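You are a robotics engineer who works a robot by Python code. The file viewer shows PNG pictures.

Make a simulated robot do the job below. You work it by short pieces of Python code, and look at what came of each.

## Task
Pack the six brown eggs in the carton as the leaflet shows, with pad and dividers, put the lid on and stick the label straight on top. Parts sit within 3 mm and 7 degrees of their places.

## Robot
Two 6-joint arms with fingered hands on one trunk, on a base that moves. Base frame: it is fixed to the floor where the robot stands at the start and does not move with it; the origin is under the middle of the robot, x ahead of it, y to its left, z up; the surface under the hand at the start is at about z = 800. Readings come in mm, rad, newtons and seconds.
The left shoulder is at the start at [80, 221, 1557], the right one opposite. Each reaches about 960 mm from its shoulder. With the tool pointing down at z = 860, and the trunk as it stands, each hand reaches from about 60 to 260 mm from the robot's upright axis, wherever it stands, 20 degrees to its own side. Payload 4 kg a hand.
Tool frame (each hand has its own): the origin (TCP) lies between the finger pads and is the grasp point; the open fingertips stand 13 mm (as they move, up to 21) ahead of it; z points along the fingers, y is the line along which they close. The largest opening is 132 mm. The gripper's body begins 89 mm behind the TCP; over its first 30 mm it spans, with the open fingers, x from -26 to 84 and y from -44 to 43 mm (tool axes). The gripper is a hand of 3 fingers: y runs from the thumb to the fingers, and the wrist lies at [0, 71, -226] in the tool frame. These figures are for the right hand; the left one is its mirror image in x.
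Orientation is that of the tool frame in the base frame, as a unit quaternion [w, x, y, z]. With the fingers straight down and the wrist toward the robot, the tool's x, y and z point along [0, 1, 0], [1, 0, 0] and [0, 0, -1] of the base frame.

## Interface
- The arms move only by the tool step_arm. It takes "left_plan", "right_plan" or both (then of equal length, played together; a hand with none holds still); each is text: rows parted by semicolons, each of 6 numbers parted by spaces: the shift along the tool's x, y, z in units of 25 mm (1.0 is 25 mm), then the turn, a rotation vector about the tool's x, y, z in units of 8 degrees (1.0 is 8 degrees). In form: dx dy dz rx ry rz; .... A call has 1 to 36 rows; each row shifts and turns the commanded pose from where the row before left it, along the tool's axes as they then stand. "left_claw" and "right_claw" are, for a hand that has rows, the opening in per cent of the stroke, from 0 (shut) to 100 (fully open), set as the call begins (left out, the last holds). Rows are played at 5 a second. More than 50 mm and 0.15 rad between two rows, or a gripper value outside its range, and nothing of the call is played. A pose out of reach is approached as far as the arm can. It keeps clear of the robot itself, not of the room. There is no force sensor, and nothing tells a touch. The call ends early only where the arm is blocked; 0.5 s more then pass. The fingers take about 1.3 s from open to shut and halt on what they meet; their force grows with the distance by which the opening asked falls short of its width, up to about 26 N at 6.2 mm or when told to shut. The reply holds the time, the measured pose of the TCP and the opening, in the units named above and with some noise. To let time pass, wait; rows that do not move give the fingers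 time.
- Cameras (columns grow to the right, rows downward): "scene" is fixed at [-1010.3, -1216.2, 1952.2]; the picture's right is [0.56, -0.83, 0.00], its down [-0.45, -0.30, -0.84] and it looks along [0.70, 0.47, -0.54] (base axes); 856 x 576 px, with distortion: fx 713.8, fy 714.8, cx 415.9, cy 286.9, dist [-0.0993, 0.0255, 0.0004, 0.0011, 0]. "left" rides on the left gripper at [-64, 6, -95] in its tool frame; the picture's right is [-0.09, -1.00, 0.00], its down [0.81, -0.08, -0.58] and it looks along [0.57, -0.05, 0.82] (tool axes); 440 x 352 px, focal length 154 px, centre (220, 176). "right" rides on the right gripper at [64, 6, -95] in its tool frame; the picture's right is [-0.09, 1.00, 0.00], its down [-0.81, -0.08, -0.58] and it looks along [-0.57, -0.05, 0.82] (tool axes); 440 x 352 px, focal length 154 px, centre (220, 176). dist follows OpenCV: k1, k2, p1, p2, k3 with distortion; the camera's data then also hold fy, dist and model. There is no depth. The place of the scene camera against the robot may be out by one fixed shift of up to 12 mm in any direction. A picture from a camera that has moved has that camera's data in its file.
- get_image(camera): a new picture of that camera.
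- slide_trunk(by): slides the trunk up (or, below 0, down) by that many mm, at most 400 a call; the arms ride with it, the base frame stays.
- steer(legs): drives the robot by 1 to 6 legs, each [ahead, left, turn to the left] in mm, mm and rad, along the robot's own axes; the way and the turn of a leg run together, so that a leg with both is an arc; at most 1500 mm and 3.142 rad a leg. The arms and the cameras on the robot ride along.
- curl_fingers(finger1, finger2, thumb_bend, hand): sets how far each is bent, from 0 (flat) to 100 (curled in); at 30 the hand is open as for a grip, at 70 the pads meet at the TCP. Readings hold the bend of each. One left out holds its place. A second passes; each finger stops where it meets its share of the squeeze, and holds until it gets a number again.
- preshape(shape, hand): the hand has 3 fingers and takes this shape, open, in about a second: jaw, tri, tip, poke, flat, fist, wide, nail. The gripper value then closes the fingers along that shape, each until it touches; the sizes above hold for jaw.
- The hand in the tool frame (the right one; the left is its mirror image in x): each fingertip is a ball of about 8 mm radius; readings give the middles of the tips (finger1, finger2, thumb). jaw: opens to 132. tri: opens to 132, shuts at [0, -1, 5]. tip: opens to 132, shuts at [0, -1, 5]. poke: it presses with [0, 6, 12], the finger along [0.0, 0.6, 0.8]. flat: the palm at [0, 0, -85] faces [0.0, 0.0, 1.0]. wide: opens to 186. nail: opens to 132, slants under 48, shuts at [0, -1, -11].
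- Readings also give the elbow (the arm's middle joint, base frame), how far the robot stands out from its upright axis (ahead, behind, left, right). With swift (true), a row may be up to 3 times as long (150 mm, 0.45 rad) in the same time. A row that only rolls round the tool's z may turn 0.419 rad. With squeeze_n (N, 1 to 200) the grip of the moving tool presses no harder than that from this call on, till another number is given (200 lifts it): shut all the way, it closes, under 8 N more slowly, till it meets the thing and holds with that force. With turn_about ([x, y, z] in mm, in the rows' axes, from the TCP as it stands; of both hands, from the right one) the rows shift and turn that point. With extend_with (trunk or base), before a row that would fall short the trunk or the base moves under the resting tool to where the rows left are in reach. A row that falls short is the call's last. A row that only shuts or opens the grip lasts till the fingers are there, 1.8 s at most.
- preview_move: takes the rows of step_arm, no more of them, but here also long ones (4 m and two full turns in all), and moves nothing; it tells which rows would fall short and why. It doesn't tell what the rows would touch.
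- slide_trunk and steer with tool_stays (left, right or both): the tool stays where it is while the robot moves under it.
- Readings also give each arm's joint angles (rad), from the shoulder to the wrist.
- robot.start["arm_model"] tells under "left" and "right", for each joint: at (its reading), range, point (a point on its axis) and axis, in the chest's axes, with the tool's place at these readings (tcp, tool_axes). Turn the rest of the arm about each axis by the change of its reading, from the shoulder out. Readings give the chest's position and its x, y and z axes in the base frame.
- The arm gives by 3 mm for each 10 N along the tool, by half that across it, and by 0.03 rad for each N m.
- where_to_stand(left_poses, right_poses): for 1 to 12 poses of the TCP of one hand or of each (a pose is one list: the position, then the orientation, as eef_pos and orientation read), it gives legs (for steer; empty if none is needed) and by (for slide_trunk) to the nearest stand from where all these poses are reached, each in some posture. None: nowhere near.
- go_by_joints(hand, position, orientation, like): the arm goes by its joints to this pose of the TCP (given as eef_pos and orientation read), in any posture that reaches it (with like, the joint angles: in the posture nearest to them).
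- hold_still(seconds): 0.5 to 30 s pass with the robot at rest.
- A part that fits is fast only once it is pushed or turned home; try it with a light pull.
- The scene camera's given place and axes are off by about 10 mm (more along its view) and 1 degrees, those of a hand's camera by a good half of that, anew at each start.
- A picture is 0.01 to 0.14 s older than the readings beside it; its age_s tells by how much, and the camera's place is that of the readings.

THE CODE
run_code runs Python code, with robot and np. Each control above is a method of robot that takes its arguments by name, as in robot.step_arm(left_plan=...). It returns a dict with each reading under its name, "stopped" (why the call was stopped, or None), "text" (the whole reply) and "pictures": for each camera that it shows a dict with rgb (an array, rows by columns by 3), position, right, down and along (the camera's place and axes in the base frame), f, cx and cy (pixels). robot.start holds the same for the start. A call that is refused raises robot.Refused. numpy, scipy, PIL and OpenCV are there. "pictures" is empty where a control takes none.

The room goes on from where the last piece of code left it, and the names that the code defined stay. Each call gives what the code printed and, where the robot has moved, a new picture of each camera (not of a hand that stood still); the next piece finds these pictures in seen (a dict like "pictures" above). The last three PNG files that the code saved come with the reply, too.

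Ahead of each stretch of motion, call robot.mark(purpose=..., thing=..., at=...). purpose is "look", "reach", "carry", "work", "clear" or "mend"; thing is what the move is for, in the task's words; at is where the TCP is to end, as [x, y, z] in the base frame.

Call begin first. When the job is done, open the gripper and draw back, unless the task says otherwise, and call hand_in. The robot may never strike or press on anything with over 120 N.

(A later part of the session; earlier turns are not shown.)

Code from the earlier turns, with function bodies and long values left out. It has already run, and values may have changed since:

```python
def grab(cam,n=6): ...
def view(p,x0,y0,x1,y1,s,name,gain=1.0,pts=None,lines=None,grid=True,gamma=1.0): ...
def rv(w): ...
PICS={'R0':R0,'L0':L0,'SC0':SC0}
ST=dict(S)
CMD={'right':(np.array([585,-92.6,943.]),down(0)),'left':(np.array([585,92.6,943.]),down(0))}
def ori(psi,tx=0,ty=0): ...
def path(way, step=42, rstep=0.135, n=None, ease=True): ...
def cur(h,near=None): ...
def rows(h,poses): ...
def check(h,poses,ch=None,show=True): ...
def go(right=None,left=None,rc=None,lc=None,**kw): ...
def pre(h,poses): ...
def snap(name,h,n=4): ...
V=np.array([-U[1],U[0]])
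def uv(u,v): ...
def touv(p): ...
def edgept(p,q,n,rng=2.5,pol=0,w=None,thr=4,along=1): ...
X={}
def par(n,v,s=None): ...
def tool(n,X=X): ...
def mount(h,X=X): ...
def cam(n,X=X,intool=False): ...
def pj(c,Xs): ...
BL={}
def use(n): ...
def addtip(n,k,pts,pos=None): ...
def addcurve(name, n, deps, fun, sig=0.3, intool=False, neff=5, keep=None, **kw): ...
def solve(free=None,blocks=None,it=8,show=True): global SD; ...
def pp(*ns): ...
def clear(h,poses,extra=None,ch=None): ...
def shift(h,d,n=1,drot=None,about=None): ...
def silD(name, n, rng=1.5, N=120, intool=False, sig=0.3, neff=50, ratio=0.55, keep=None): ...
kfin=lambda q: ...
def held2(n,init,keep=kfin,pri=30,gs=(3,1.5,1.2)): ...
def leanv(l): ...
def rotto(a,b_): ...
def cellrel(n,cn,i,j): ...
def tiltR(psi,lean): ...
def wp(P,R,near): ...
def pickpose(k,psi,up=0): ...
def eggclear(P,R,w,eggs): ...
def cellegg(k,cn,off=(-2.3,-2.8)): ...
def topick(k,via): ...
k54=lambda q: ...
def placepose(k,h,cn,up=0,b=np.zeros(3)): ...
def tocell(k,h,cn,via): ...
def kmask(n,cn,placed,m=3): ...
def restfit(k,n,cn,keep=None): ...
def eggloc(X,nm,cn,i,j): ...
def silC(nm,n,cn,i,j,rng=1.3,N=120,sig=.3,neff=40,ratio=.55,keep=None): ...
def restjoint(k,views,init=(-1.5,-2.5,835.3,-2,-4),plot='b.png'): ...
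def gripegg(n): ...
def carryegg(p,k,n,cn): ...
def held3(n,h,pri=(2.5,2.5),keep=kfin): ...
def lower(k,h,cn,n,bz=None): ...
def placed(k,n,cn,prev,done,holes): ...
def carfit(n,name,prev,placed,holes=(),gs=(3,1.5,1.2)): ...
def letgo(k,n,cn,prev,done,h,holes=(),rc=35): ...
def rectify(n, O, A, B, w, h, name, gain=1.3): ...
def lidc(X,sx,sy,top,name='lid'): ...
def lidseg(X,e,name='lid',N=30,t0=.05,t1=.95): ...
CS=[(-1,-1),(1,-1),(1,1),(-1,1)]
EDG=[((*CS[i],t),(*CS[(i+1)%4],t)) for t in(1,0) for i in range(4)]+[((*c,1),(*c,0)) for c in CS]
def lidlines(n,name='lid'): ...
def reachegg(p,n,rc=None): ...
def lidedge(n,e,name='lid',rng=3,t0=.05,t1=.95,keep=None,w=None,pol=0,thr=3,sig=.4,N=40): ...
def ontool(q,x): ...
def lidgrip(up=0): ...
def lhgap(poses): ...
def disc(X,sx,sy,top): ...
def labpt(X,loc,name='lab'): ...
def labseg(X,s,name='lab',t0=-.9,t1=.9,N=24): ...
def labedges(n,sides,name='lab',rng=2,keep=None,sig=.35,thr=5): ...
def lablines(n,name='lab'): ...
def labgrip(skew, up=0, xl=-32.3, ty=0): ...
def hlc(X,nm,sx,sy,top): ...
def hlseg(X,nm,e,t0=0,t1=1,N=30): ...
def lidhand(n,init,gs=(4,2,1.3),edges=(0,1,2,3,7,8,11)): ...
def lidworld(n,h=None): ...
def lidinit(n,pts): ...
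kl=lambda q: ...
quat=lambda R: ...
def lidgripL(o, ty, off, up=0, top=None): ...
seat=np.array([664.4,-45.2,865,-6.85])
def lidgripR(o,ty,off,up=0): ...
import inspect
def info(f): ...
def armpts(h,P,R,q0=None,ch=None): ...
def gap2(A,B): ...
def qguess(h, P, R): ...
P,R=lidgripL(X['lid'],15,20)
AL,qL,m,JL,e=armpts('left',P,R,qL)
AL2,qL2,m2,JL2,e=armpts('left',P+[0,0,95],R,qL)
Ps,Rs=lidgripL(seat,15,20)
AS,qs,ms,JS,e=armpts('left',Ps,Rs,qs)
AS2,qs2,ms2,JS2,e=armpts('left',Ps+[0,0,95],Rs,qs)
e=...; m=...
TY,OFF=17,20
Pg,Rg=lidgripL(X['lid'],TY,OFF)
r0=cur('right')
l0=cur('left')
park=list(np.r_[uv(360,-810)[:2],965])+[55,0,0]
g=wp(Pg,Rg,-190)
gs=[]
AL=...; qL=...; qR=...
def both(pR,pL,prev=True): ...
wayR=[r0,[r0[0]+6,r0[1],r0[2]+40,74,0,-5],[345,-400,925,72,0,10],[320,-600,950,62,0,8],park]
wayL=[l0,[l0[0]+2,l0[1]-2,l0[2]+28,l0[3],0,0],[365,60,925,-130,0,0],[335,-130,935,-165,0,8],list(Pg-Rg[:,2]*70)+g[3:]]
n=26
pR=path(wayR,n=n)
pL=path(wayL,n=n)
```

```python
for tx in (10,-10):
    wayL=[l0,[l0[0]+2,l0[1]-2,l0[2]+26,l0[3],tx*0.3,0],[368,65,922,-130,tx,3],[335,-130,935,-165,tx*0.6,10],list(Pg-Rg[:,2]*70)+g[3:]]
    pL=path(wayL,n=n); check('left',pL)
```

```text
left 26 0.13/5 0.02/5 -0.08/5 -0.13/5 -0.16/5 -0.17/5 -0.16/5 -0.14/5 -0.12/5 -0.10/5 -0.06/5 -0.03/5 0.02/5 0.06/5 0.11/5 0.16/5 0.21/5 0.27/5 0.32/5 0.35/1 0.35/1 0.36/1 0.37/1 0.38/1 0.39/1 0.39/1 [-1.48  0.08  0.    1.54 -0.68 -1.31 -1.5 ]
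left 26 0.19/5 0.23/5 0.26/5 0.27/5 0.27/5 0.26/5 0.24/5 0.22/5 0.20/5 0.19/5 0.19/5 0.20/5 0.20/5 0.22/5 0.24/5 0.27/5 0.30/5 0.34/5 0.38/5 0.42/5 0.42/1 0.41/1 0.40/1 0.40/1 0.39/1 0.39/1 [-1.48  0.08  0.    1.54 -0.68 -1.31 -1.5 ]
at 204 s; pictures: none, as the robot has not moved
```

```python
robot.mark(purpose='mend',thing='lid',at=[271,-364,848])
pR=shift('right',np.array([0,0,-9.0]),3)
l1=[l0[0]+2,l0[1]-2,l0[2]+27,l0[3],-3,0]
pL=path([l0,l1],n=3)
print([ (np.round(a,1)) for a,b in pR],[np.round(a,1) for a,b in pL])
r=go(right=pR,left=pL)
```

```text
[array([ 270.9, -364.1,  854. ]), array([ 270.9, -364.1,  851. ]), array([ 270.9, -364.1,  848. ])] [array([361.1, 141.8, 887.4]), array([362.2, 140.7, 902. ]), array([362.6, 140.3, 907.1])]
right t 205.5 meas [ 271.9 -365.8  851.8] [ 74.09   0.72 -12.27] | meas-cmd [ 0.96 -1.72  3.79] [-0.77 -0.06 -0.25] | w 160.5 bend [17.0, 18.0, 32.0] q [0.044, -0.812, 0.0, 2.007, -0.803, -1.119, -1.178] chest [168.1, -29.5, 1518.0] stopped None
left t 205.5 meas [361.  139.7 908. ] [-116.6    -2.83   -0.04] | meas-cmd [-1.59 -0.63  0.86] [ 0.16 -0.04  0.19] | w 76.0 bend [47.0, 47.0, 47.0] q [-0.899, -0.817, 0.0, 2.211, -0.501, -1.812, -0.899] chest [168.1, -29.5, 1518.0] stopped None
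at 205 s; pictures: scene, right, left
```

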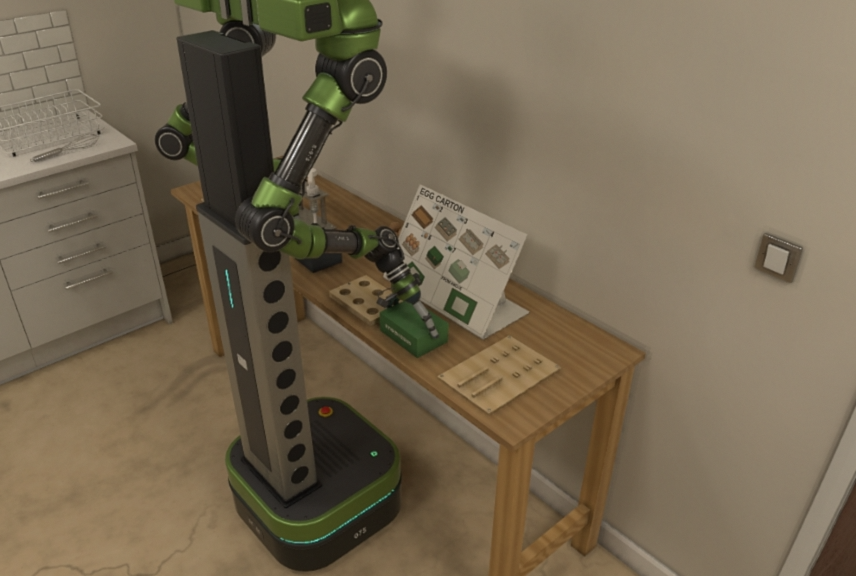

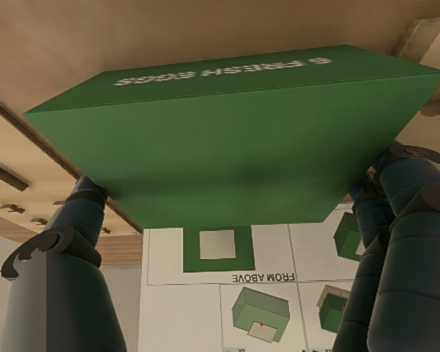

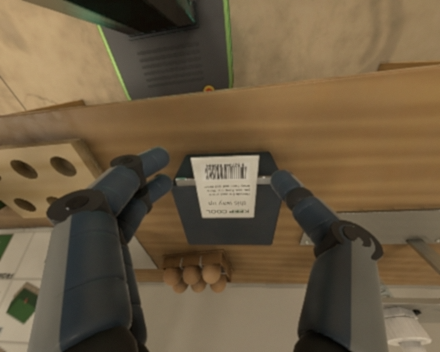

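```python
r0=cur('right'); l0=cur('left')
rs=[r0[0],r0[1],r0[2]+3.5]+r0[3:]
hold=[(np.array(rs[:3]),CMD['right'][1].copy())]*3
wayR=[rs,[rs[0]+5,rs[1],rs[2]+42,74,0,-6],[345,-400,925,72,0,10],[320,-600,950,62,0,8],park]
pR=hold+path(wayR,n=24)
wayL=[l0,[368,65,924,-130,-10,3],[335,-130,938,-165,-6,10],list(Pg-Rg[:,2]*70)+g[3:]]
pL=[(CMD['left'][0].copy(),CMD['left'][1].copy())]*4+path(wayL,n=23)
both(pR,pL)
print(np.round([a for a,b in pR[:10]],0)); print(np.round([a for a,b in pL[-6:]],0))
```

```text
right 27 0.35/2 0.35/2 0.35/2 0.35/2 0.38/2 0.41/3 0.38/5 0.28/5 0.30/5 0.34/5 0.37/5 0.40/5 0.43/5 0.46/5 0.48/5 0.51/5 0.54/5 0.57/5 0.61/5 0.64/5 0.68/5 0.66/6 0.64/6 0.62/6 0.60/6 0.57/1 0.56/1 [ 1.31  0.49  0.    1.15 -0.44 -1.08 -2.43]
left 27 0.22/5 0.22/5 0.22/5 0.22/5 0.23/5 0.25/5 0.27/5 0.26/5 0.24/5 0.22/5 0.20/5 0.19/5 0.19/5 0.19/5 0.20/5 0.22/5 0.24/5 0.28/5 0.31/5 0.35/5 0.40/5 0.42/1 0.41/1 0.41/1 0.40/1 0.39/1 0.39/1 [-1.48  0.08  0.    1.54 -0.68 -1.31 -1.5 ]
arm gap [267, 267, 267, 265, 260, 257, 248, 235, 216, 186, 158, 135, 115, 100, 90, 83, 79, 77, 77, 77, 79, 82, 87, 92, 99, 108, 112]
leaflet gap [116, 116, 116, 121, 131, 121, 103, 83, 79, 77, 75, 73, 73, 74, 75, 86, 105, 128, 154, 182, 205, 221, 238, 254, 269, 280, 284] wall gap 206.0
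leaflet gap [265, 265, 265, 265, 260, 252, 240, 224, 208, 194, 181, 172, 164, 159, 149, 142, 138, 136, 134, 132, 130, 128, 126, 125, 123, 122, 121] wall gap 342.0
every row is in reach

[[ 271. -364.  852.]
 [ 271. -364.  852.]
 [ 271. -364.  852.]
 [ 271. -364.  866.]
 [ 276. -364.  894.]
 [ 293. -369.  906.]
 [ 318. -379.  915.]
 [ 342. -394.  923.]
 [ 344. -421.  931.]
 [ 342. -450.  936.]]
[[ 310. -234.  930.]
 [ 303. -255.  927.]
 [ 297. -276.  923.]
 [ 291. -297.  918.]
 [ 284. -318.  914.]
 [ 282. -325.  912.]]
at 205 s; pictures: scene
```

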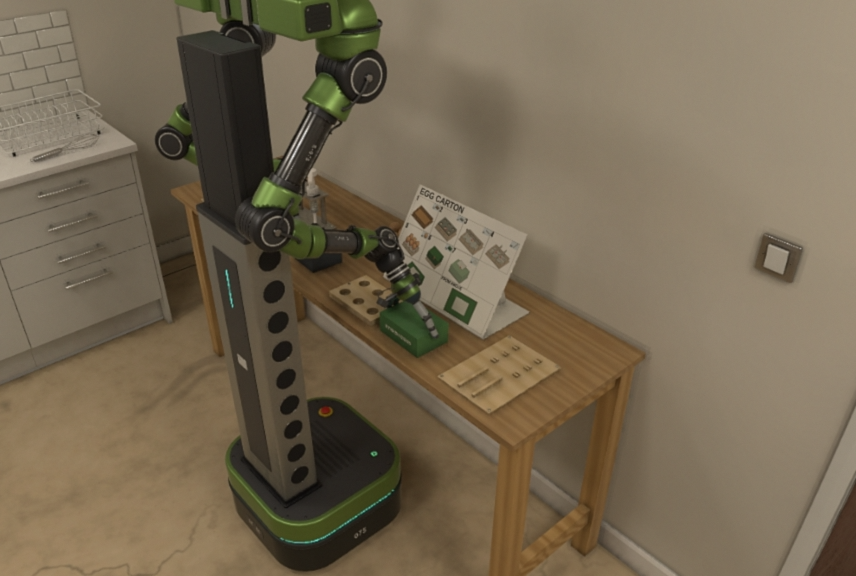

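```python
robot.mark(purpose='reach',thing='lid',at=[float(v) for v in np.round(pL[-1][0])])
r=go(right=pR,left=pL,rc=100,lc=100)
```

```text
right t 212.2 meas [ 147.9 -873.1  966.2] [55.09  0.07  0.22] | meas-cmd [0.65 0.98 1.2 ] [0.07 0.22 0.09] | w 185.4 bend [2.0, 3.0, 5.0] q [1.318, 0.469, 0.0, 1.19, -0.429, -1.094, -2.447] chest [168.3, -35.5, 1517.1] stopped None
left t 212.2 meas [ 283.9 -325.2  911.8] [164.23   0.04  16.9 ] | meas-cmd [ 2.11 -0.05 -0.14] [ 0.08 -0.07 -0.07] | w 130.8 bend [30.0, 30.0, 31.0] q [-1.485, 0.072, 0.0, 1.559, -0.686, -1.323, -1.501] chest [168.3, -35.5, 1517.1] stopped None
at 212 s; pictures: scene, right, left
```

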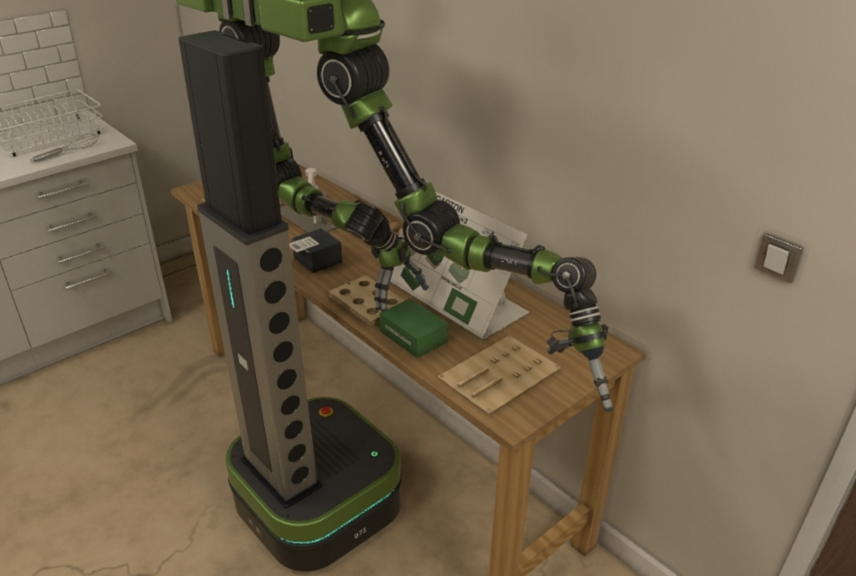

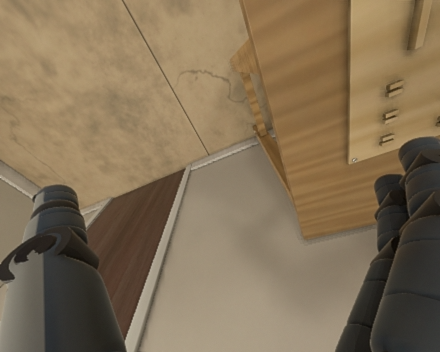

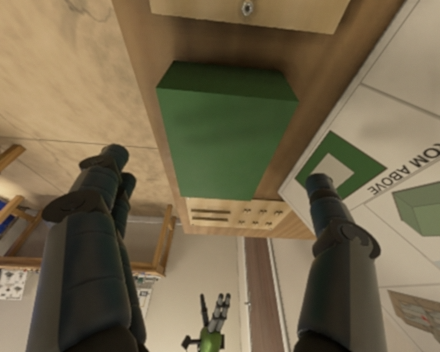

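```python
snap('L9','left'); use('L9')
print(EDG,CS); print(list(X.keys())); print(X['lid'],X['lidd'],X.get('mleft'),X.get('kleft'))
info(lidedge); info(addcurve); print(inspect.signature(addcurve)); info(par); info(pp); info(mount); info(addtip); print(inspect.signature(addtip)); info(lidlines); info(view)
print(list(BL.keys())[-30:])
view(PICS['L9'],130,40,330,220,5,'/tmp/a.png',gain=1.5,lines=lidlines('L9'),grid=False)
```

```text
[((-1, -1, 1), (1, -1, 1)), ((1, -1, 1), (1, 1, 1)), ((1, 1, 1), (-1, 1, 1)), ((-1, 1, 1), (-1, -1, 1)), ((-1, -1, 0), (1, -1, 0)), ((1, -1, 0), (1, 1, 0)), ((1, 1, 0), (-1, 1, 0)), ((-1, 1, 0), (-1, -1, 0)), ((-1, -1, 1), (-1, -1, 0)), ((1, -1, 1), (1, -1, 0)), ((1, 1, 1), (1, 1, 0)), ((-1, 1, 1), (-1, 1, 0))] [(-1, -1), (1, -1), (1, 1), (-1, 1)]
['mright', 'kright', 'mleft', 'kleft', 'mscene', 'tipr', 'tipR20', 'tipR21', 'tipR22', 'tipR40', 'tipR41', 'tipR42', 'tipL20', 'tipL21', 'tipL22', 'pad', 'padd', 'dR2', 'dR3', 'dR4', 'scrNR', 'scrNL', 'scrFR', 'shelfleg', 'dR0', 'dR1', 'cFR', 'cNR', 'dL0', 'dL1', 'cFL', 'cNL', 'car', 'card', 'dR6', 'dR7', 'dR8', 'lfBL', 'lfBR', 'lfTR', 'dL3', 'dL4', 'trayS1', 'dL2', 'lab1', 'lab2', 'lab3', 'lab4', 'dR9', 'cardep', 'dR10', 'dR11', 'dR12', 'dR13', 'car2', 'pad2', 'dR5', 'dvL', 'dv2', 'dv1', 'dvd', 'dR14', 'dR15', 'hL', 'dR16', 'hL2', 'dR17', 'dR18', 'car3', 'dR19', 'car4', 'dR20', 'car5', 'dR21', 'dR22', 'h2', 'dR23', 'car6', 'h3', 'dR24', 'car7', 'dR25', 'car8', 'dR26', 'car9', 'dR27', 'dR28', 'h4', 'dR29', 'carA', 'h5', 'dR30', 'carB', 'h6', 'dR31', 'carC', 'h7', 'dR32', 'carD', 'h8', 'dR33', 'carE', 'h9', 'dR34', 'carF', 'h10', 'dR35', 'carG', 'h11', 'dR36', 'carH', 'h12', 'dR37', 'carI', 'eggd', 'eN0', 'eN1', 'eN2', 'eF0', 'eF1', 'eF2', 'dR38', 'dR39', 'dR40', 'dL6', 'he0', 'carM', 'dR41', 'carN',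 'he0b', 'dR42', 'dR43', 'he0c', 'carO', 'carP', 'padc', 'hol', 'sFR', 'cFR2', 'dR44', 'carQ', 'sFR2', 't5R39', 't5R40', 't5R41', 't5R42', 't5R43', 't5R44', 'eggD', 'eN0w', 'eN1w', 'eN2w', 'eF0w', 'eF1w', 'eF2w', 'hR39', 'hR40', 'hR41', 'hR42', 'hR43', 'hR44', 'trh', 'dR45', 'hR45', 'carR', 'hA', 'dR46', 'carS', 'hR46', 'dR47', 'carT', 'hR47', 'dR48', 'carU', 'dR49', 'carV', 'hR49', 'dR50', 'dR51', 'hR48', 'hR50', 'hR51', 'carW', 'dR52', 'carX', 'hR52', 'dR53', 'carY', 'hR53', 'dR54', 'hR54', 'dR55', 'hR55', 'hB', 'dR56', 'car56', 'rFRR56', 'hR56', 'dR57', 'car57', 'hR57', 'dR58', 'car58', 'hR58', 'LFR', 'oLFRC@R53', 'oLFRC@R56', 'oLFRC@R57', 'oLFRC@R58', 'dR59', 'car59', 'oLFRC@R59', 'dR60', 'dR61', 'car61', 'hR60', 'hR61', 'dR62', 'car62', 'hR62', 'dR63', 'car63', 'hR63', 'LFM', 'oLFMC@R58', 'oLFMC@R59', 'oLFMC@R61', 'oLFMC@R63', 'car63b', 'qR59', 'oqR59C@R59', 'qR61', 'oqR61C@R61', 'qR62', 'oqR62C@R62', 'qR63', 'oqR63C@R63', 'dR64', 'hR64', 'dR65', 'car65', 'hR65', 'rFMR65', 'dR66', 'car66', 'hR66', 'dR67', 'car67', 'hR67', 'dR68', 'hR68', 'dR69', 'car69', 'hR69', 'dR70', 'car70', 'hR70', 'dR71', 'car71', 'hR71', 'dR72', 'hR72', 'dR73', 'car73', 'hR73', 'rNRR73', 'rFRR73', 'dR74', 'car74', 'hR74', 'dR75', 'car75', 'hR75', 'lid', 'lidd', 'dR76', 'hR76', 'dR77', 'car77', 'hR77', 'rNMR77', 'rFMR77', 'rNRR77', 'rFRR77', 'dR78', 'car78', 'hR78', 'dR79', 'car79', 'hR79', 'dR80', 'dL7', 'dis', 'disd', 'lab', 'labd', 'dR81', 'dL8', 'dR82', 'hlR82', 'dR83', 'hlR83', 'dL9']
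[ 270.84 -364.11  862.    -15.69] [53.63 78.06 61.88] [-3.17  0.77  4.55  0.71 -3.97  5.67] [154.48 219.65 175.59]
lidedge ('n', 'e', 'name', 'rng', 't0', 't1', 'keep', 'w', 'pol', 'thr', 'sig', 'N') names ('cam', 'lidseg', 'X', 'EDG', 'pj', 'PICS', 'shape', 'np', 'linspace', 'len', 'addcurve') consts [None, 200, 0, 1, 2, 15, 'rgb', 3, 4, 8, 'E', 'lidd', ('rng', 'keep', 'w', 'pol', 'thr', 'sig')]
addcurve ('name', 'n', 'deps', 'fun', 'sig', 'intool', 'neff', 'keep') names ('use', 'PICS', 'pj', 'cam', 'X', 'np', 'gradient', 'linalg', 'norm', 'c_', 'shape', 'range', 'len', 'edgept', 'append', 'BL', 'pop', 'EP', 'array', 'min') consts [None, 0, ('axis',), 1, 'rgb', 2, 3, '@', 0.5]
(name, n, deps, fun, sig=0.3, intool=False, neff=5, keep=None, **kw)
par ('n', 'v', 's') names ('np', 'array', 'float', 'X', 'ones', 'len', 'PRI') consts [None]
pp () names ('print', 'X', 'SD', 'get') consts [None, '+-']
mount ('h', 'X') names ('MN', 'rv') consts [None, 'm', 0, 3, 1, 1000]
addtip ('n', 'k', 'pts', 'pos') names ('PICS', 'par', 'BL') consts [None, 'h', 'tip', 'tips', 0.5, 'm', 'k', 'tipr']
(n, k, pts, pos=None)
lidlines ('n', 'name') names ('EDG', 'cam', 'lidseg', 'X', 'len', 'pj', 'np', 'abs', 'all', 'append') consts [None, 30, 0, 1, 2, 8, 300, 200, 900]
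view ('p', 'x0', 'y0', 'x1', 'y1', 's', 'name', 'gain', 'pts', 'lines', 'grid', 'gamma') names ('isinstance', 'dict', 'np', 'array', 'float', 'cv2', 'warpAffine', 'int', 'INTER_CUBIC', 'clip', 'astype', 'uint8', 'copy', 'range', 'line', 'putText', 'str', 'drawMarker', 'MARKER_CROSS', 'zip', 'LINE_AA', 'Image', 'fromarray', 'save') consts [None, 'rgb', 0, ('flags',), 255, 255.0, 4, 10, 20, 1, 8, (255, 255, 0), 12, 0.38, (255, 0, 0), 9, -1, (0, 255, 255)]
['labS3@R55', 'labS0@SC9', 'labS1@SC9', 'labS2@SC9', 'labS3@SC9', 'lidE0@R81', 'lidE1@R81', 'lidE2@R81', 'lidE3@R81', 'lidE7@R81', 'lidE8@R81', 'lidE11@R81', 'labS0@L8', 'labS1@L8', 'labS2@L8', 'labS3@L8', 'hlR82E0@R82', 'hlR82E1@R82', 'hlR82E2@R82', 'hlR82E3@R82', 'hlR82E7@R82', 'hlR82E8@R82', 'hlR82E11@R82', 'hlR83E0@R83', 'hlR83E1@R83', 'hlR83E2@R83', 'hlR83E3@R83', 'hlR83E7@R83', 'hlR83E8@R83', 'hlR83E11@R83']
at 212 s; pictures: a.png
```

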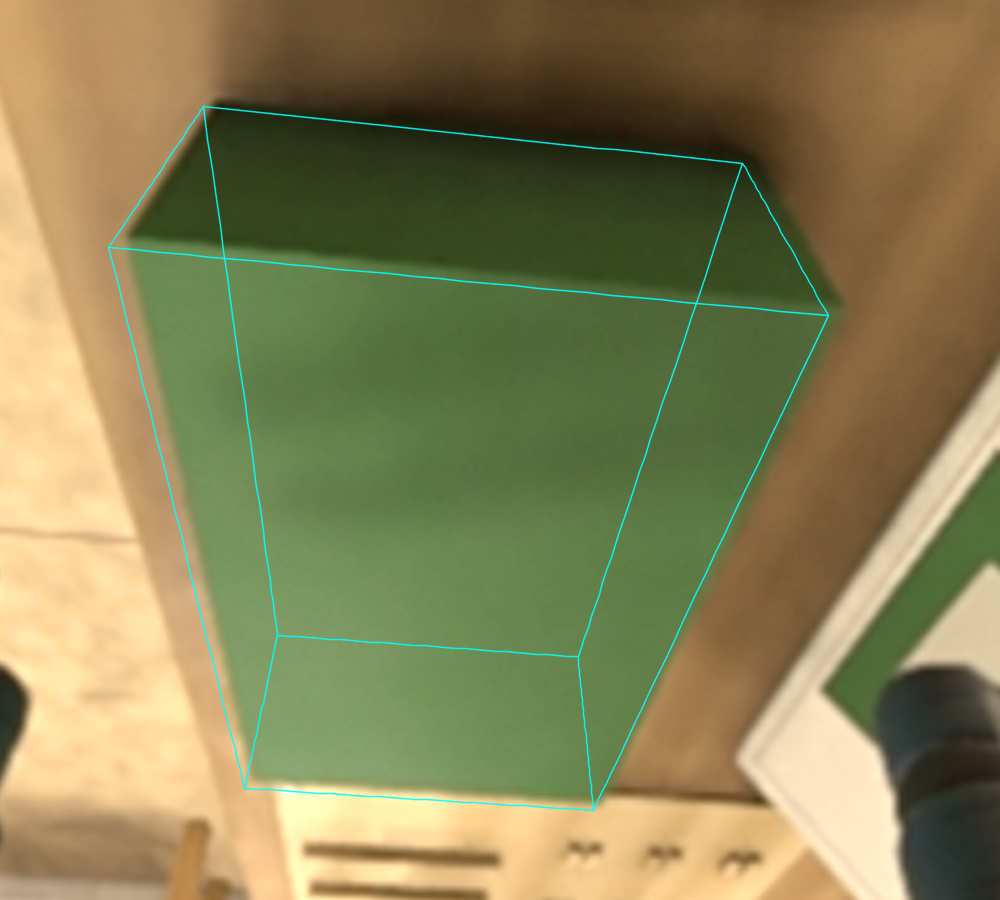

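```python
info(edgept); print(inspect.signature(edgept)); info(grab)
print([k for k in PICS if k.startswith('SC')], PICS['SC9'].keys(), PICS['SC9']['h'])
print([k for k in BL if 'SC9' in k])
par('lid2',X['lid']+np.array([2,2,0,0]),(5,5,0.3,3))
for rng in (4,2,1.3):
    for e in (0,1,2,3,10,11): lidedge('L9',e,'lid2',rng=rng)
    solve(free=['lid2','dL9'],blocks=[k for k in BL if k.startswith('lid2')],show=(rng<1.5))
pp('lid2','dL9')
view(PICS['L9'],130,40,330,220,5,'/tmp/a.png',gain=1.5,lines=lidlines('L9','lid2'),grid=False)
```

```text
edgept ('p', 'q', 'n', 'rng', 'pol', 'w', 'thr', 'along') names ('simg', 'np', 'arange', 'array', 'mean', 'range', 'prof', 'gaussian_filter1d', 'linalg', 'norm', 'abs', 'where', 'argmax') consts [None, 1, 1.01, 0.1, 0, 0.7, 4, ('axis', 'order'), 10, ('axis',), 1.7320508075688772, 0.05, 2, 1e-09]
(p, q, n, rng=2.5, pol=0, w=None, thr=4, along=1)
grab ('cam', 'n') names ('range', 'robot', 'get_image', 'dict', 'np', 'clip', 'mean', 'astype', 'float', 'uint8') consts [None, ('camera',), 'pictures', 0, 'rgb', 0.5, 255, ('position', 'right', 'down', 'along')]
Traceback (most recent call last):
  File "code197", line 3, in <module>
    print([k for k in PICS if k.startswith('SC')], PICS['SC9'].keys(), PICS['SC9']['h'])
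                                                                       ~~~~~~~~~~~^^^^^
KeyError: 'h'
at 212 s; pictures: none, as the robot has not moved
```

```python
par('lid2',X['lid']+np.array([2,2,0,0]),(5,5,0.3,3))
for rng in (4,2,1.3):
    for e in (0,1,2,3,10,11): lidedge('L9',e,'lid2',rng=rng)
    solve(free=['lid2','dL9'],blocks=[k for k in BL if k.startswith('lid2')],show=(rng<1.5))
pp('lid2','dL9')
view(PICS['L9'],130,40,330,220,5,'/tmp/a.png',gain=1.5,lines=lidlines('L9','lid2'),grid=False)
PICS['SC10']=grab('scene',6)
for rng in (2,1.3):
    for e in (0,1,2,3,4,7,8,9,11): lidedge('SC10',e,'lid2',rng=rng)
    solve(free=['lid2','dL9'],blocks=[k for k in BL if k.startswith('lid2')],show=(rng<1.5))
pp('lid2','dL9')
view(PICS['SC10'],370,290,460,365,10,'/tmp/b.png',gain=1.5,lines=lidlines('SC10','lid2'),grid=False)
```

```text
Traceback (most recent call last):
  File "code198", line 5, in <module>
    solve(free=['lid2','dL9'],blocks=[k for k in BL if k.startswith('lid2')],show=(rng<1.5))
    ~~~~~^^^^^^^^^^^^^^^^^^^^^^^^^^^^^^^^^^^^^^^^^^^^^^^^^^^^^^^^^^^^^^^^^^^^^^^^^^^^^^^^^^^
  File "code24", line 86, in solve
    B={k:v for k,v in BL.items() if (blocks is None or blocks(k))}
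                                                       ~~~~~~^^^
TypeError: 'list' object is not callable
at 212 s; pictures: none, as the robot has not moved
```

```python
par('lid2',X['lid']+np.array([2,2,0,0]),(5,5,0.3,3))
for rng in (4,2,1.3):
    for e in (0,1,2,3,10,11): lidedge('L9',e,'lid2',rng=rng)
    solve(free=['lid2','dL9'],blocks=lambda k:k.startswith('lid2'),show=(rng<1.5))
pp('lid2','dL9')
view(PICS['L9'],130,40,330,220,5,'/tmp/a.png',gain=1.5,lines=lidlines('L9','lid2'),grid=False)
PICS['SC10']=grab('scene',6)
for rng in (2,1.3):
    for e in (0,1,2,3,4,7,8,9,11): lidedge('SC10',e,'lid2',rng=rng)
    solve(free=['lid2','dL9'],blocks=lambda k:k.startswith('lid2'),show=(rng<1.5))
pp('lid2','dL9')
view(PICS['SC10'],370,290,460,365,10,'/tmp/b.png',gain=1.5,lines=lidlines('SC10','lid2'),grid=False)
```

```text
rms 0.18 {}
lid2 [ 273.4  -363.62  861.76  -15.8 ] +- [0.56 0.56 0.27 0.17]
dL9 [-0.01  0.02  0.8  -0.56  0.26 -0.  ] +- [0.55 0.55 0.3  0.84 0.88 0.9 ]
rms 0.29 {}
lid2 [ 273.54 -363.56  861.82  -15.89] +- [0.33 0.28 0.23 0.14]
dL9 [ 0.15  0.05  0.85 -0.58  0.21 -0.13] +- [0.34 0.3  0.29 0.83 0.88 0.88]
at 212 s; pictures: a.png, b.png
```

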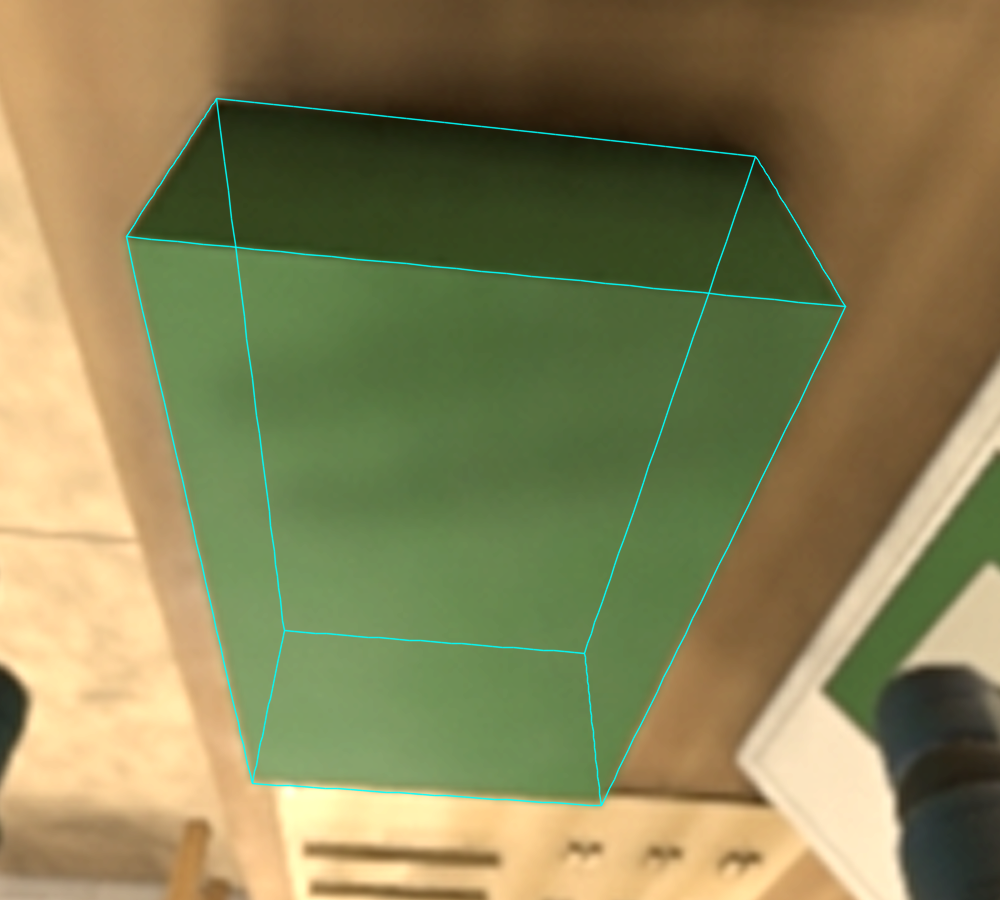

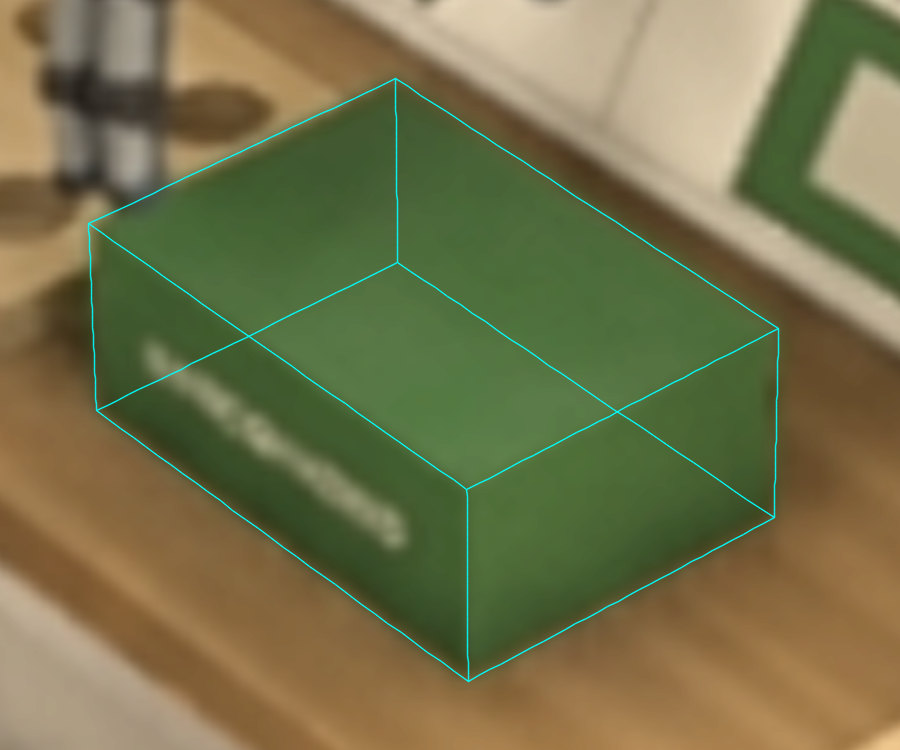

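```python
Pg,Rg=lidgripL(X['lid2'],TY,OFF,up=1.5)
print(Pg,CMD['left'][0],PICS['L9']['meas'][0]-CMD['left'][0])
b=PICS['L9']['meas'][0]-CMD['left'][0]
l0=cur('left'); g=wp(Pg,Rg,l0[3])
mid=list(Pg-Rg[:,2]*40)+g[3:]
pL=path([l0,mid,g],n=6)
check('left',pL); pre('left',pL)
robot.mark(purpose='reach',thing='lid',at=[float(v) for v in np.round(Pg)])
r=go(left=pL)
```

```text
[ 279.02 -344.33  846.32] [ 281.79 -325.15  911.94] [ 2.11 -0.05 -0.14]
left 6 0.39/1 0.39/1 0.39/1 0.39/1 0.39/1 0.39/1 [-1.48  0.15  0.    1.26 -0.73 -1.15 -1.36]
every row is in reach
left fingertips at the last pose, as now bent (base frame): [[211.0, -315.0, 838.0], [204.0, -337.0, 845.0], [351.0, -366.0, 842.0]]
left t 214.0 meas [ 277.9 -344.7  844.6] [164.14   0.06  16.91] | meas-cmd [-1.12 -0.37 -1.72] [ 0.07 -0.08  0.03] | w 130.8 bend [30.0, 30.0, 31.0] q [-1.489, 0.159, 0.0, 1.251, -0.737, -1.157, -1.347] chest [168.2, -35.9, 1517.1] stopped None
at 214 s; pictures: scene, left
```

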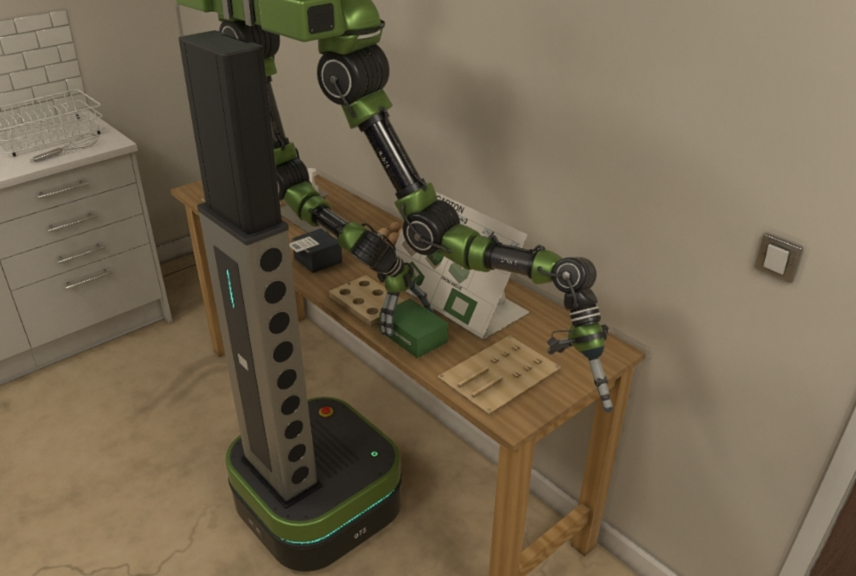

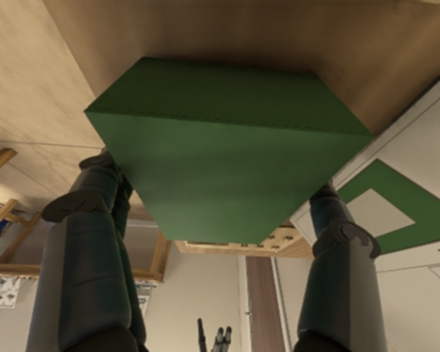

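```python
snap('L10','left'); use('L10')
for rng in (3,1.5):
    for e in (0,1,2,3,10,11): lidedge('L10',e,'lid2',rng=rng,keep=None)
    solve(free=['lid2','dL9','dL10'],blocks=lambda k:k.startswith('lid2'),show=(rng<1.6))
pp('lid2','dL9','dL10')
P,R=tool('L10',X); print('lid top centre in tool',R.T@(X['lid2'][:3]-P))
view(PICS['L10'],70,40,390,260,3,'/tmp/a.png',gain=1.6,lines=lidlines('L10','lid2'),grid=False)
```

```text
rms 0.38 {'lid2E0@L10': 2.2}
lid2 [ 273.41 -363.58  861.92  -15.86] +- [0.28 0.24 0.21 0.09]
dL9 [ 0.05  0.11  0.95 -0.57  0.24 -0.09] +- [0.29 0.26 0.27 0.83 0.88 0.87]
dL10 [ 0.23 -0.3  -0.51  0.32 -0.11 -0.05] +- [0.28 0.24 0.22 0.72 0.85 0.86]
lid top centre in tool [ 24.02  -0.47 -11.13]
at 214 s; pictures: a.png
```

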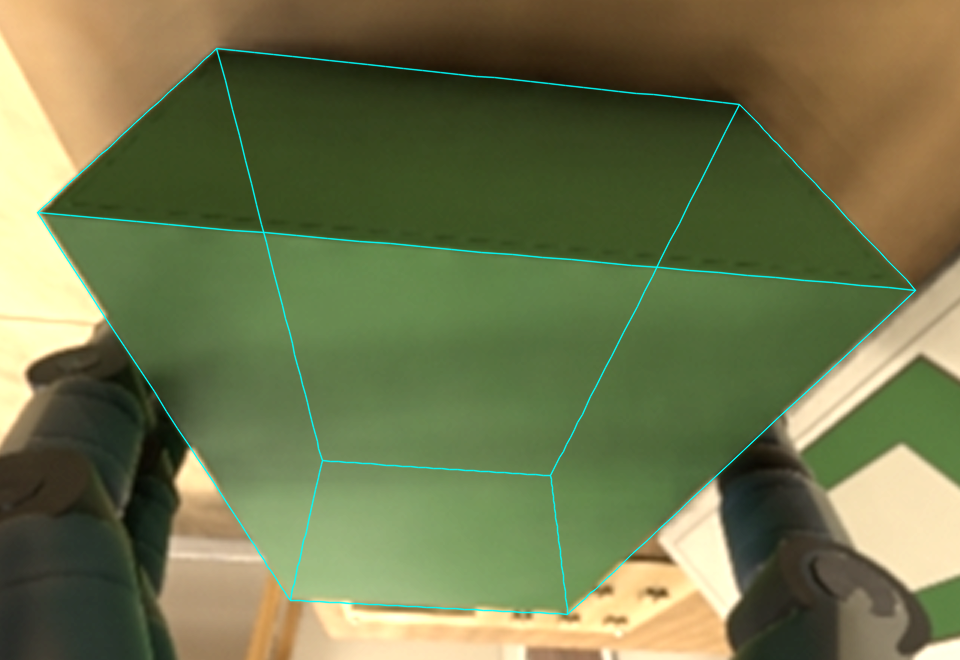

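```python
robot.mark(purpose='carry',thing='lid',at=[667,-25,847])
r=go(left=[(CMD['left'][0].copy(),CMD['left'][1].copy())],lc=0,squeeze_n=12)
print(r['left_fingertips'])
```

```text
left t 215.6 meas [ 280.2 -345.1  845.3] [164.13  -0.03  16.84] | meas-cmd [ 1.18 -0.77 -1.02] [ 0.16 -0.01  0.01] | w 105.3 bend [38.0, 38.0, 40.0] q [-1.485, 0.157, 0.0, 1.255, -0.735, -1.157, -1.351] chest [168.3, -35.8, 1517.1] stopped None
[[-11.9, 60.4, 5.9], [12.4, 61.5, 6.0], [0.3, -59.0, 4.2]]
at 216 s; pictures: scene, left
```

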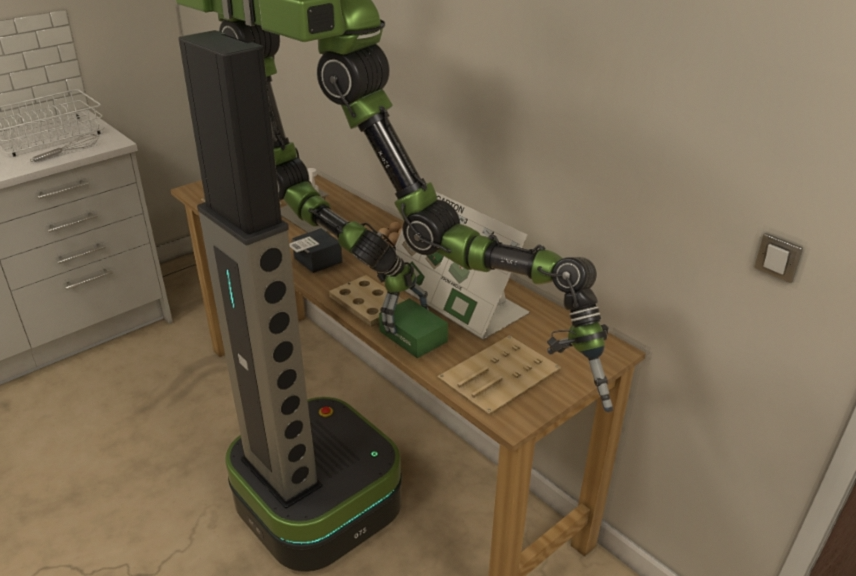

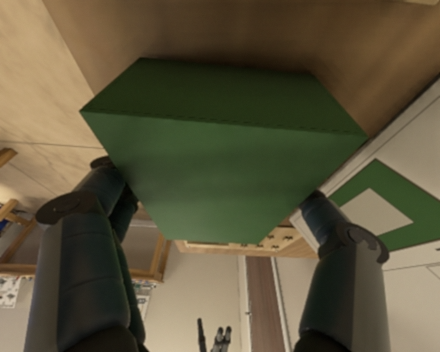

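```python
def Rz(a): return rv(np.array([0,0,np.radians(a)]))
RL1=Rg.T@Rz(X['lid2'][3])
def gc(X,nm,sx,sy,top):
    v=X[nm]; d=X['lidd']; return v[:3]+rv(np.radians(v[3:]))@RL1@np.array([sx*d[0],sy*d[1],(top-1)*d[2]])
def gseg(X,nm,e,t0=0.06,t1=0.94,N=40):
    a=gc(X,nm,*EDG[e][0]); b=gc(X,nm,*EDG[e][1]); return a+(b-a)*np.linspace(t0,t1,N)[:,None]
GE={0:(0.15,0.85),1:(0.62,0.96),2:(0.04,0.96),3:(0.04,0.32),6:(0.06,0.94),10:(0.08,0.92),11:(0.08,0.92)}
def gfit(n,init,gs=(3,1.5,1.2),edges=(0,1,2,3,10,11),show=True):
    use(n); nm='g'+n; par(nm,init,(5,5,5,5,5,5))
    for i,rng in enumerate(gs):
        for e in edges:
            addcurve(nm+'E%d'%e,n,[nm,'lidd'],(lambda X,nm=nm,e=e:gseg(X,nm,e,*GE[e])),sig=0.35,intool=True,rng=rng,thr=2.5)
        solve(free=[nm],blocks=lambda k:k.startswith(nm+'E'),show=show and i==len(gs)-1)
    pp(nm); return X[nm]
def glines(n,nm=None,edges=(0,1,2,3,6,10,11)):
    nm=nm or 'g'+n; c=cam(n,X,True); return [pj(c,gseg(X,nm,e,0,1,10)) for e in edges]
def gworld(n,nm=None):
    nm=nm or 'g'+n; P,R=tool(n,X); v=X[nm]; Rw=R@rv(np.radians(v[3:]))@RL1
    return P+R@v[:3],Rw
def yawtilt(Rw): return np.degrees([np.arctan2(Rw[1,0],Rw[0,0]),Rw[2,0],Rw[2,1]])
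snap('L11','left'); gfit('L11',[24,1,-11,0,0,0]); Pw,Rw=gworld('L11'); print(Pw,yawtilt(Rw))
view(PICS['L11'],70,40,390,260,3,'/tmp/a.png',gain=1.6,lines=glines('L11'),grid=False)
def toolfor(Pl,Rl,v):
    Rt=Rl@(rv(np.radians(v[3:]))@RL1).T; return Pl-Rt@v[:3],Rt
def lidwp(x,y,z,yaw,v,near=-190):
    P,R=toolfor(np.array([x,y,z],float),Rz(yaw),v); return wp(P,R,near)
def lidpts(P,R,v):
    out=[]
    for e in range(12):
        a=v[:3]+rv(np.radians(v[3:]))@RL1@(np.array(EDG[e][0])*X['lidd']-[0,0,X['lidd'][2]])
        b=v[:3]+rv(np.radians(v[3:]))@RL1@(np.array(EDG[e][1])*X['lidd']-[0,0,X['lidd'][2]])
        out+= [P+R@(a+(b-a)*t) for t in np.linspace(0,1,9)]
    return np.array(out)
v=X['gL11']
l0=cur('left'); print(np.round(l0,1))
l1=[l0[0],l0[1],l0[2]+40]+l0[3:]
U=lambda u,vv:list(uv(u,vv)[:2])
print(U(360,-100),U(430,90),U(560,128))
```

```text
rms 0.52 {}
gL11 [ 24.33   1.17 -12.13   0.06   0.85   0.29] +- [0.04 0.15 0.09 0.26 0.06 0.08]
[ 272.95 -363.54  863.6 ] [-16.12   0.01  -0.66]
[ 279.  -344.3  846.3  164.1   -0.    17. ]
Traceback (most recent call last):
  File "code203", line 39, in <module>
    print(U(360,-100),U(430,90),U(560,128))
          ~^^^^^^^^^^
  File "code203", line 38, in <lambda>
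    U=lambda u,vv:list(uv(u,vv)[:2])
                       ~~^^^^^^
  File "code19", line 6, in uv
    def uv(u,v): return list(u*U+v*V)
                             ~^~
TypeError: unsupported operand type(s) for *: 'int' and 'function'
at 216 s; pictures: a.png
```

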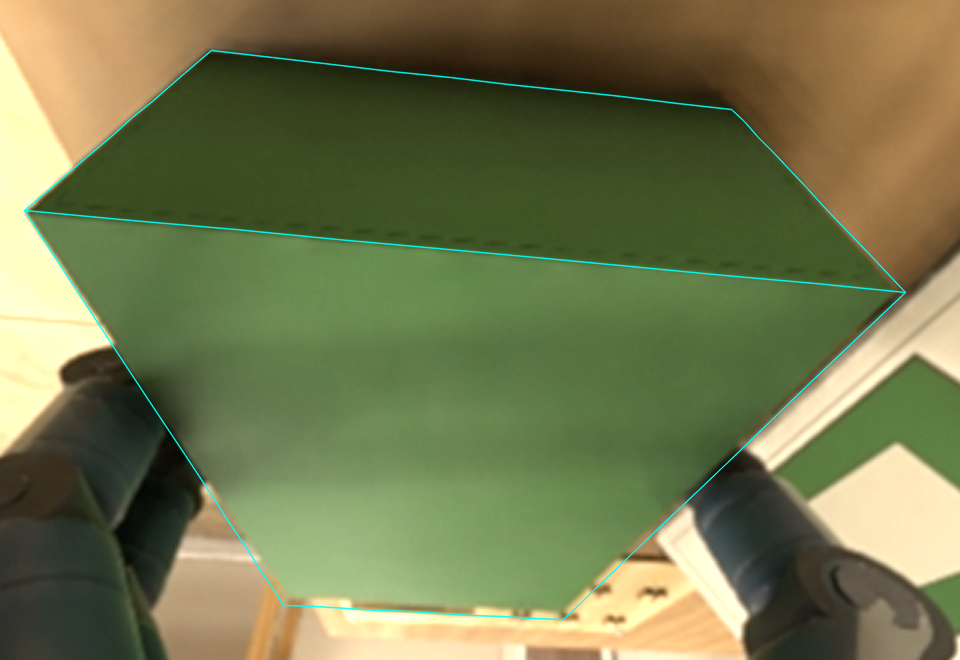

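```python
U=np.array([V[1],-V[0]]); print(U,V,uv(360,-810))
WG=np.array([-1,1,0.0])
def gfit(n,init,gs=(5,2,1.0,1.0),edges=(0,1,2,3,10,11),show=True):
    use(n); nm='g'+n; par(nm,init,(5,5,5,5,5,5))
    for i,rng in enumerate(gs):
        for e in edges:
            kw=dict(w=WG,thr=1.5) if (i<2 and e!=2) else dict(thr=2.5)
            addcurve(nm+'E%d'%e,n,[nm,'lidd'],(lambda X,nm=nm,e=e:gseg(X,nm,e,*GE[e])),sig=0.35,intool=True,rng=rng,**kw)
        solve(free=[nm],blocks=lambda k:k.startswith(nm+'E'),show=show and i>=1)
        if i==1: pp(nm)
    pp(nm); return X[nm]
gfit('L11',[24,1.5,-11,0,0,0]); Pw,Rw=gworld('L11'); print(Pw,yawtilt(Rw))
view(PICS['L11'],70,40,390,260,3,'/tmp/a.png',gain=1.6,lines=glines('L11'),grid=False)
view(PICS['L11'],230,120,380,255,6,'/tmp/b.png',gain=1.6,grid=False)
```

```text
[ 0.97 -0.25] [0.25 0.97] [np.float64(147.25112940277484), np.float64(-874.0807198935389)]
rms 2.6 {'gL11E3@L11': 3.0, 'gL11E0@L11': 8.1}
gL11 [ 24.8   -0.6  -17.5   -4.77   3.54   1.38] +- [0.07 0.19 0.11 0.26 0.08 0.11]
rms 1.52 {'gL11E0@L11': 2.0, 'gL11E10@L11': 4.4}
rms 6.32 {'gL11E3@L11': 4.4, 'gL11E0@L11': 29.0, 'gL11E10@L11': 2.7}
gL11 [ 24.78  -0.58 -17.78  -4.95   3.69   1.33] +- [0.04 0.15 0.11 0.27 0.06 0.08]
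[ 274.98 -362.86  869.13] [-18.7   -4.4   -3.59]
at 216 s; pictures: a.png, b.png
```

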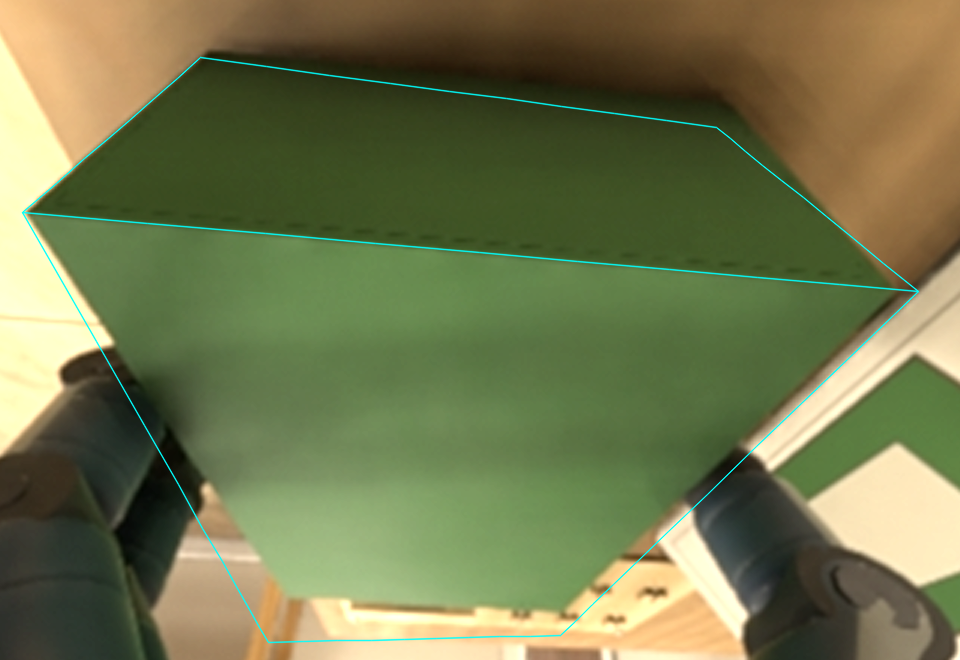

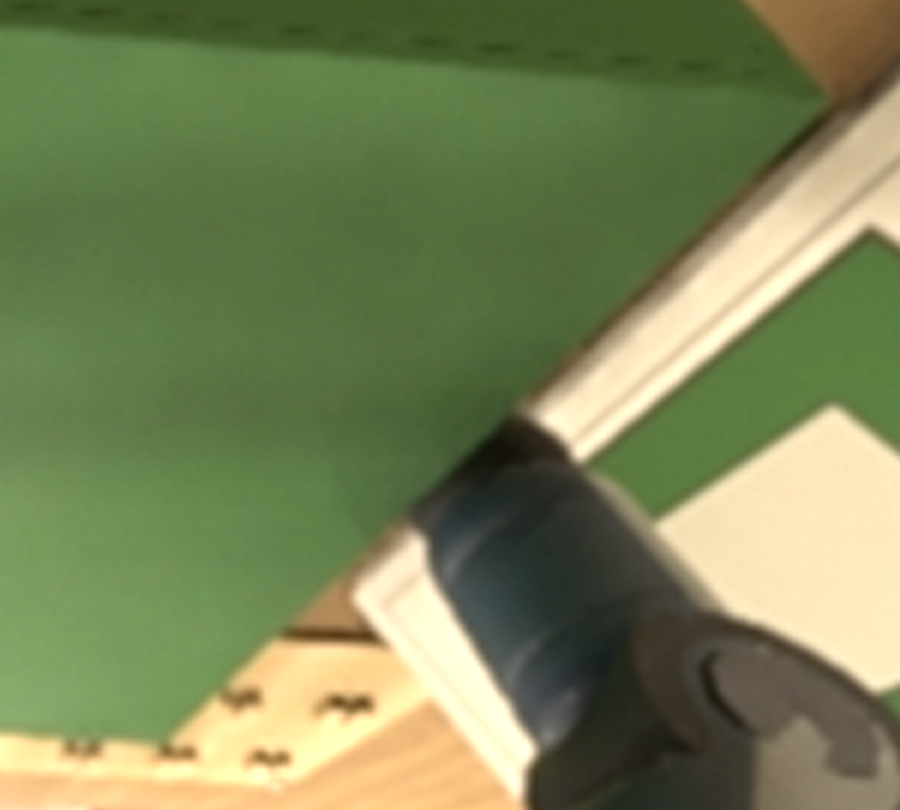

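```python
def gfit(n,init,gs=(2.5,1.5,1.0),edges=(0,1,2,3,10,11),show=True):
    use(n); nm='g'+n; par(nm,init,(5,5,5,5,5,5))
    for k in [k for k in BL if k.startswith(nm+'E')]: BL.pop(k)
    for i,rng in enumerate(gs):
        for e in edges:
            addcurve(nm+'E%d'%e,n,[nm,'lidd'],(lambda X,nm=nm,e=e:gseg(X,nm,e,*GE[e])),sig=0.35,intool=True,rng=rng,thr=2.5)
        solve(free=[nm],blocks=lambda k:k.startswith(nm+'E'),show=show and i==len(gs)-1)
    pp(nm); return X[nm]
gfit('L11',[24.1,1.7,-11.1,0,0,0],edges=(0,2,3,10,11)); Pw,Rw=gworld('L11'); print(Pw,yawtilt(Rw))
l0=cur('left')
l1=[l0[0],l0[1],l0[2]+40]+l0[3:]
pL=path([l0,l1],n=5)
r=go(left=pL)
snap('L12','left'); gfit('L12',X['gL11']); Pw,Rw=gworld('L12'); print(Pw,yawtilt(Rw))
view(PICS['L12'],70,40,390,260,3,'/tmp/a.png',gain=1.6,lines=glines('L12'),grid=False)
```

```text
rms 0.46 {}
gL11 [ 24.3    0.91 -12.31  -0.31   0.84   0.43] +- [0.04 0.16 0.12 0.27 0.06 0.1 ]
[ 273.23 -363.52  863.76] [-16.35  -0.31  -0.64]
left t 217.0 meas [ 278.4 -343.5  885.3] [164.13  -0.03  16.84] | meas-cmd [-0.62  0.83 -1.02] [ 0.16 -0.01  0.01] | w 104.0 bend [38.0, 38.0, 40.0] q [-1.487, 0.133, 0.0, 1.408, -0.703, -1.253, -1.44] chest [168.3, -35.9, 1517.0] stopped None
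rms 0.23 {}
gL12 [ 24.33   1.46 -10.4    0.42  -0.26  -0.08] +- [0.04 0.13 0.08 0.24 0.06 0.09]
[ 271.6  -363.17  902.29] [-15.65   0.29   0.46]
at 217 s; pictures: scene, left, a.png
```

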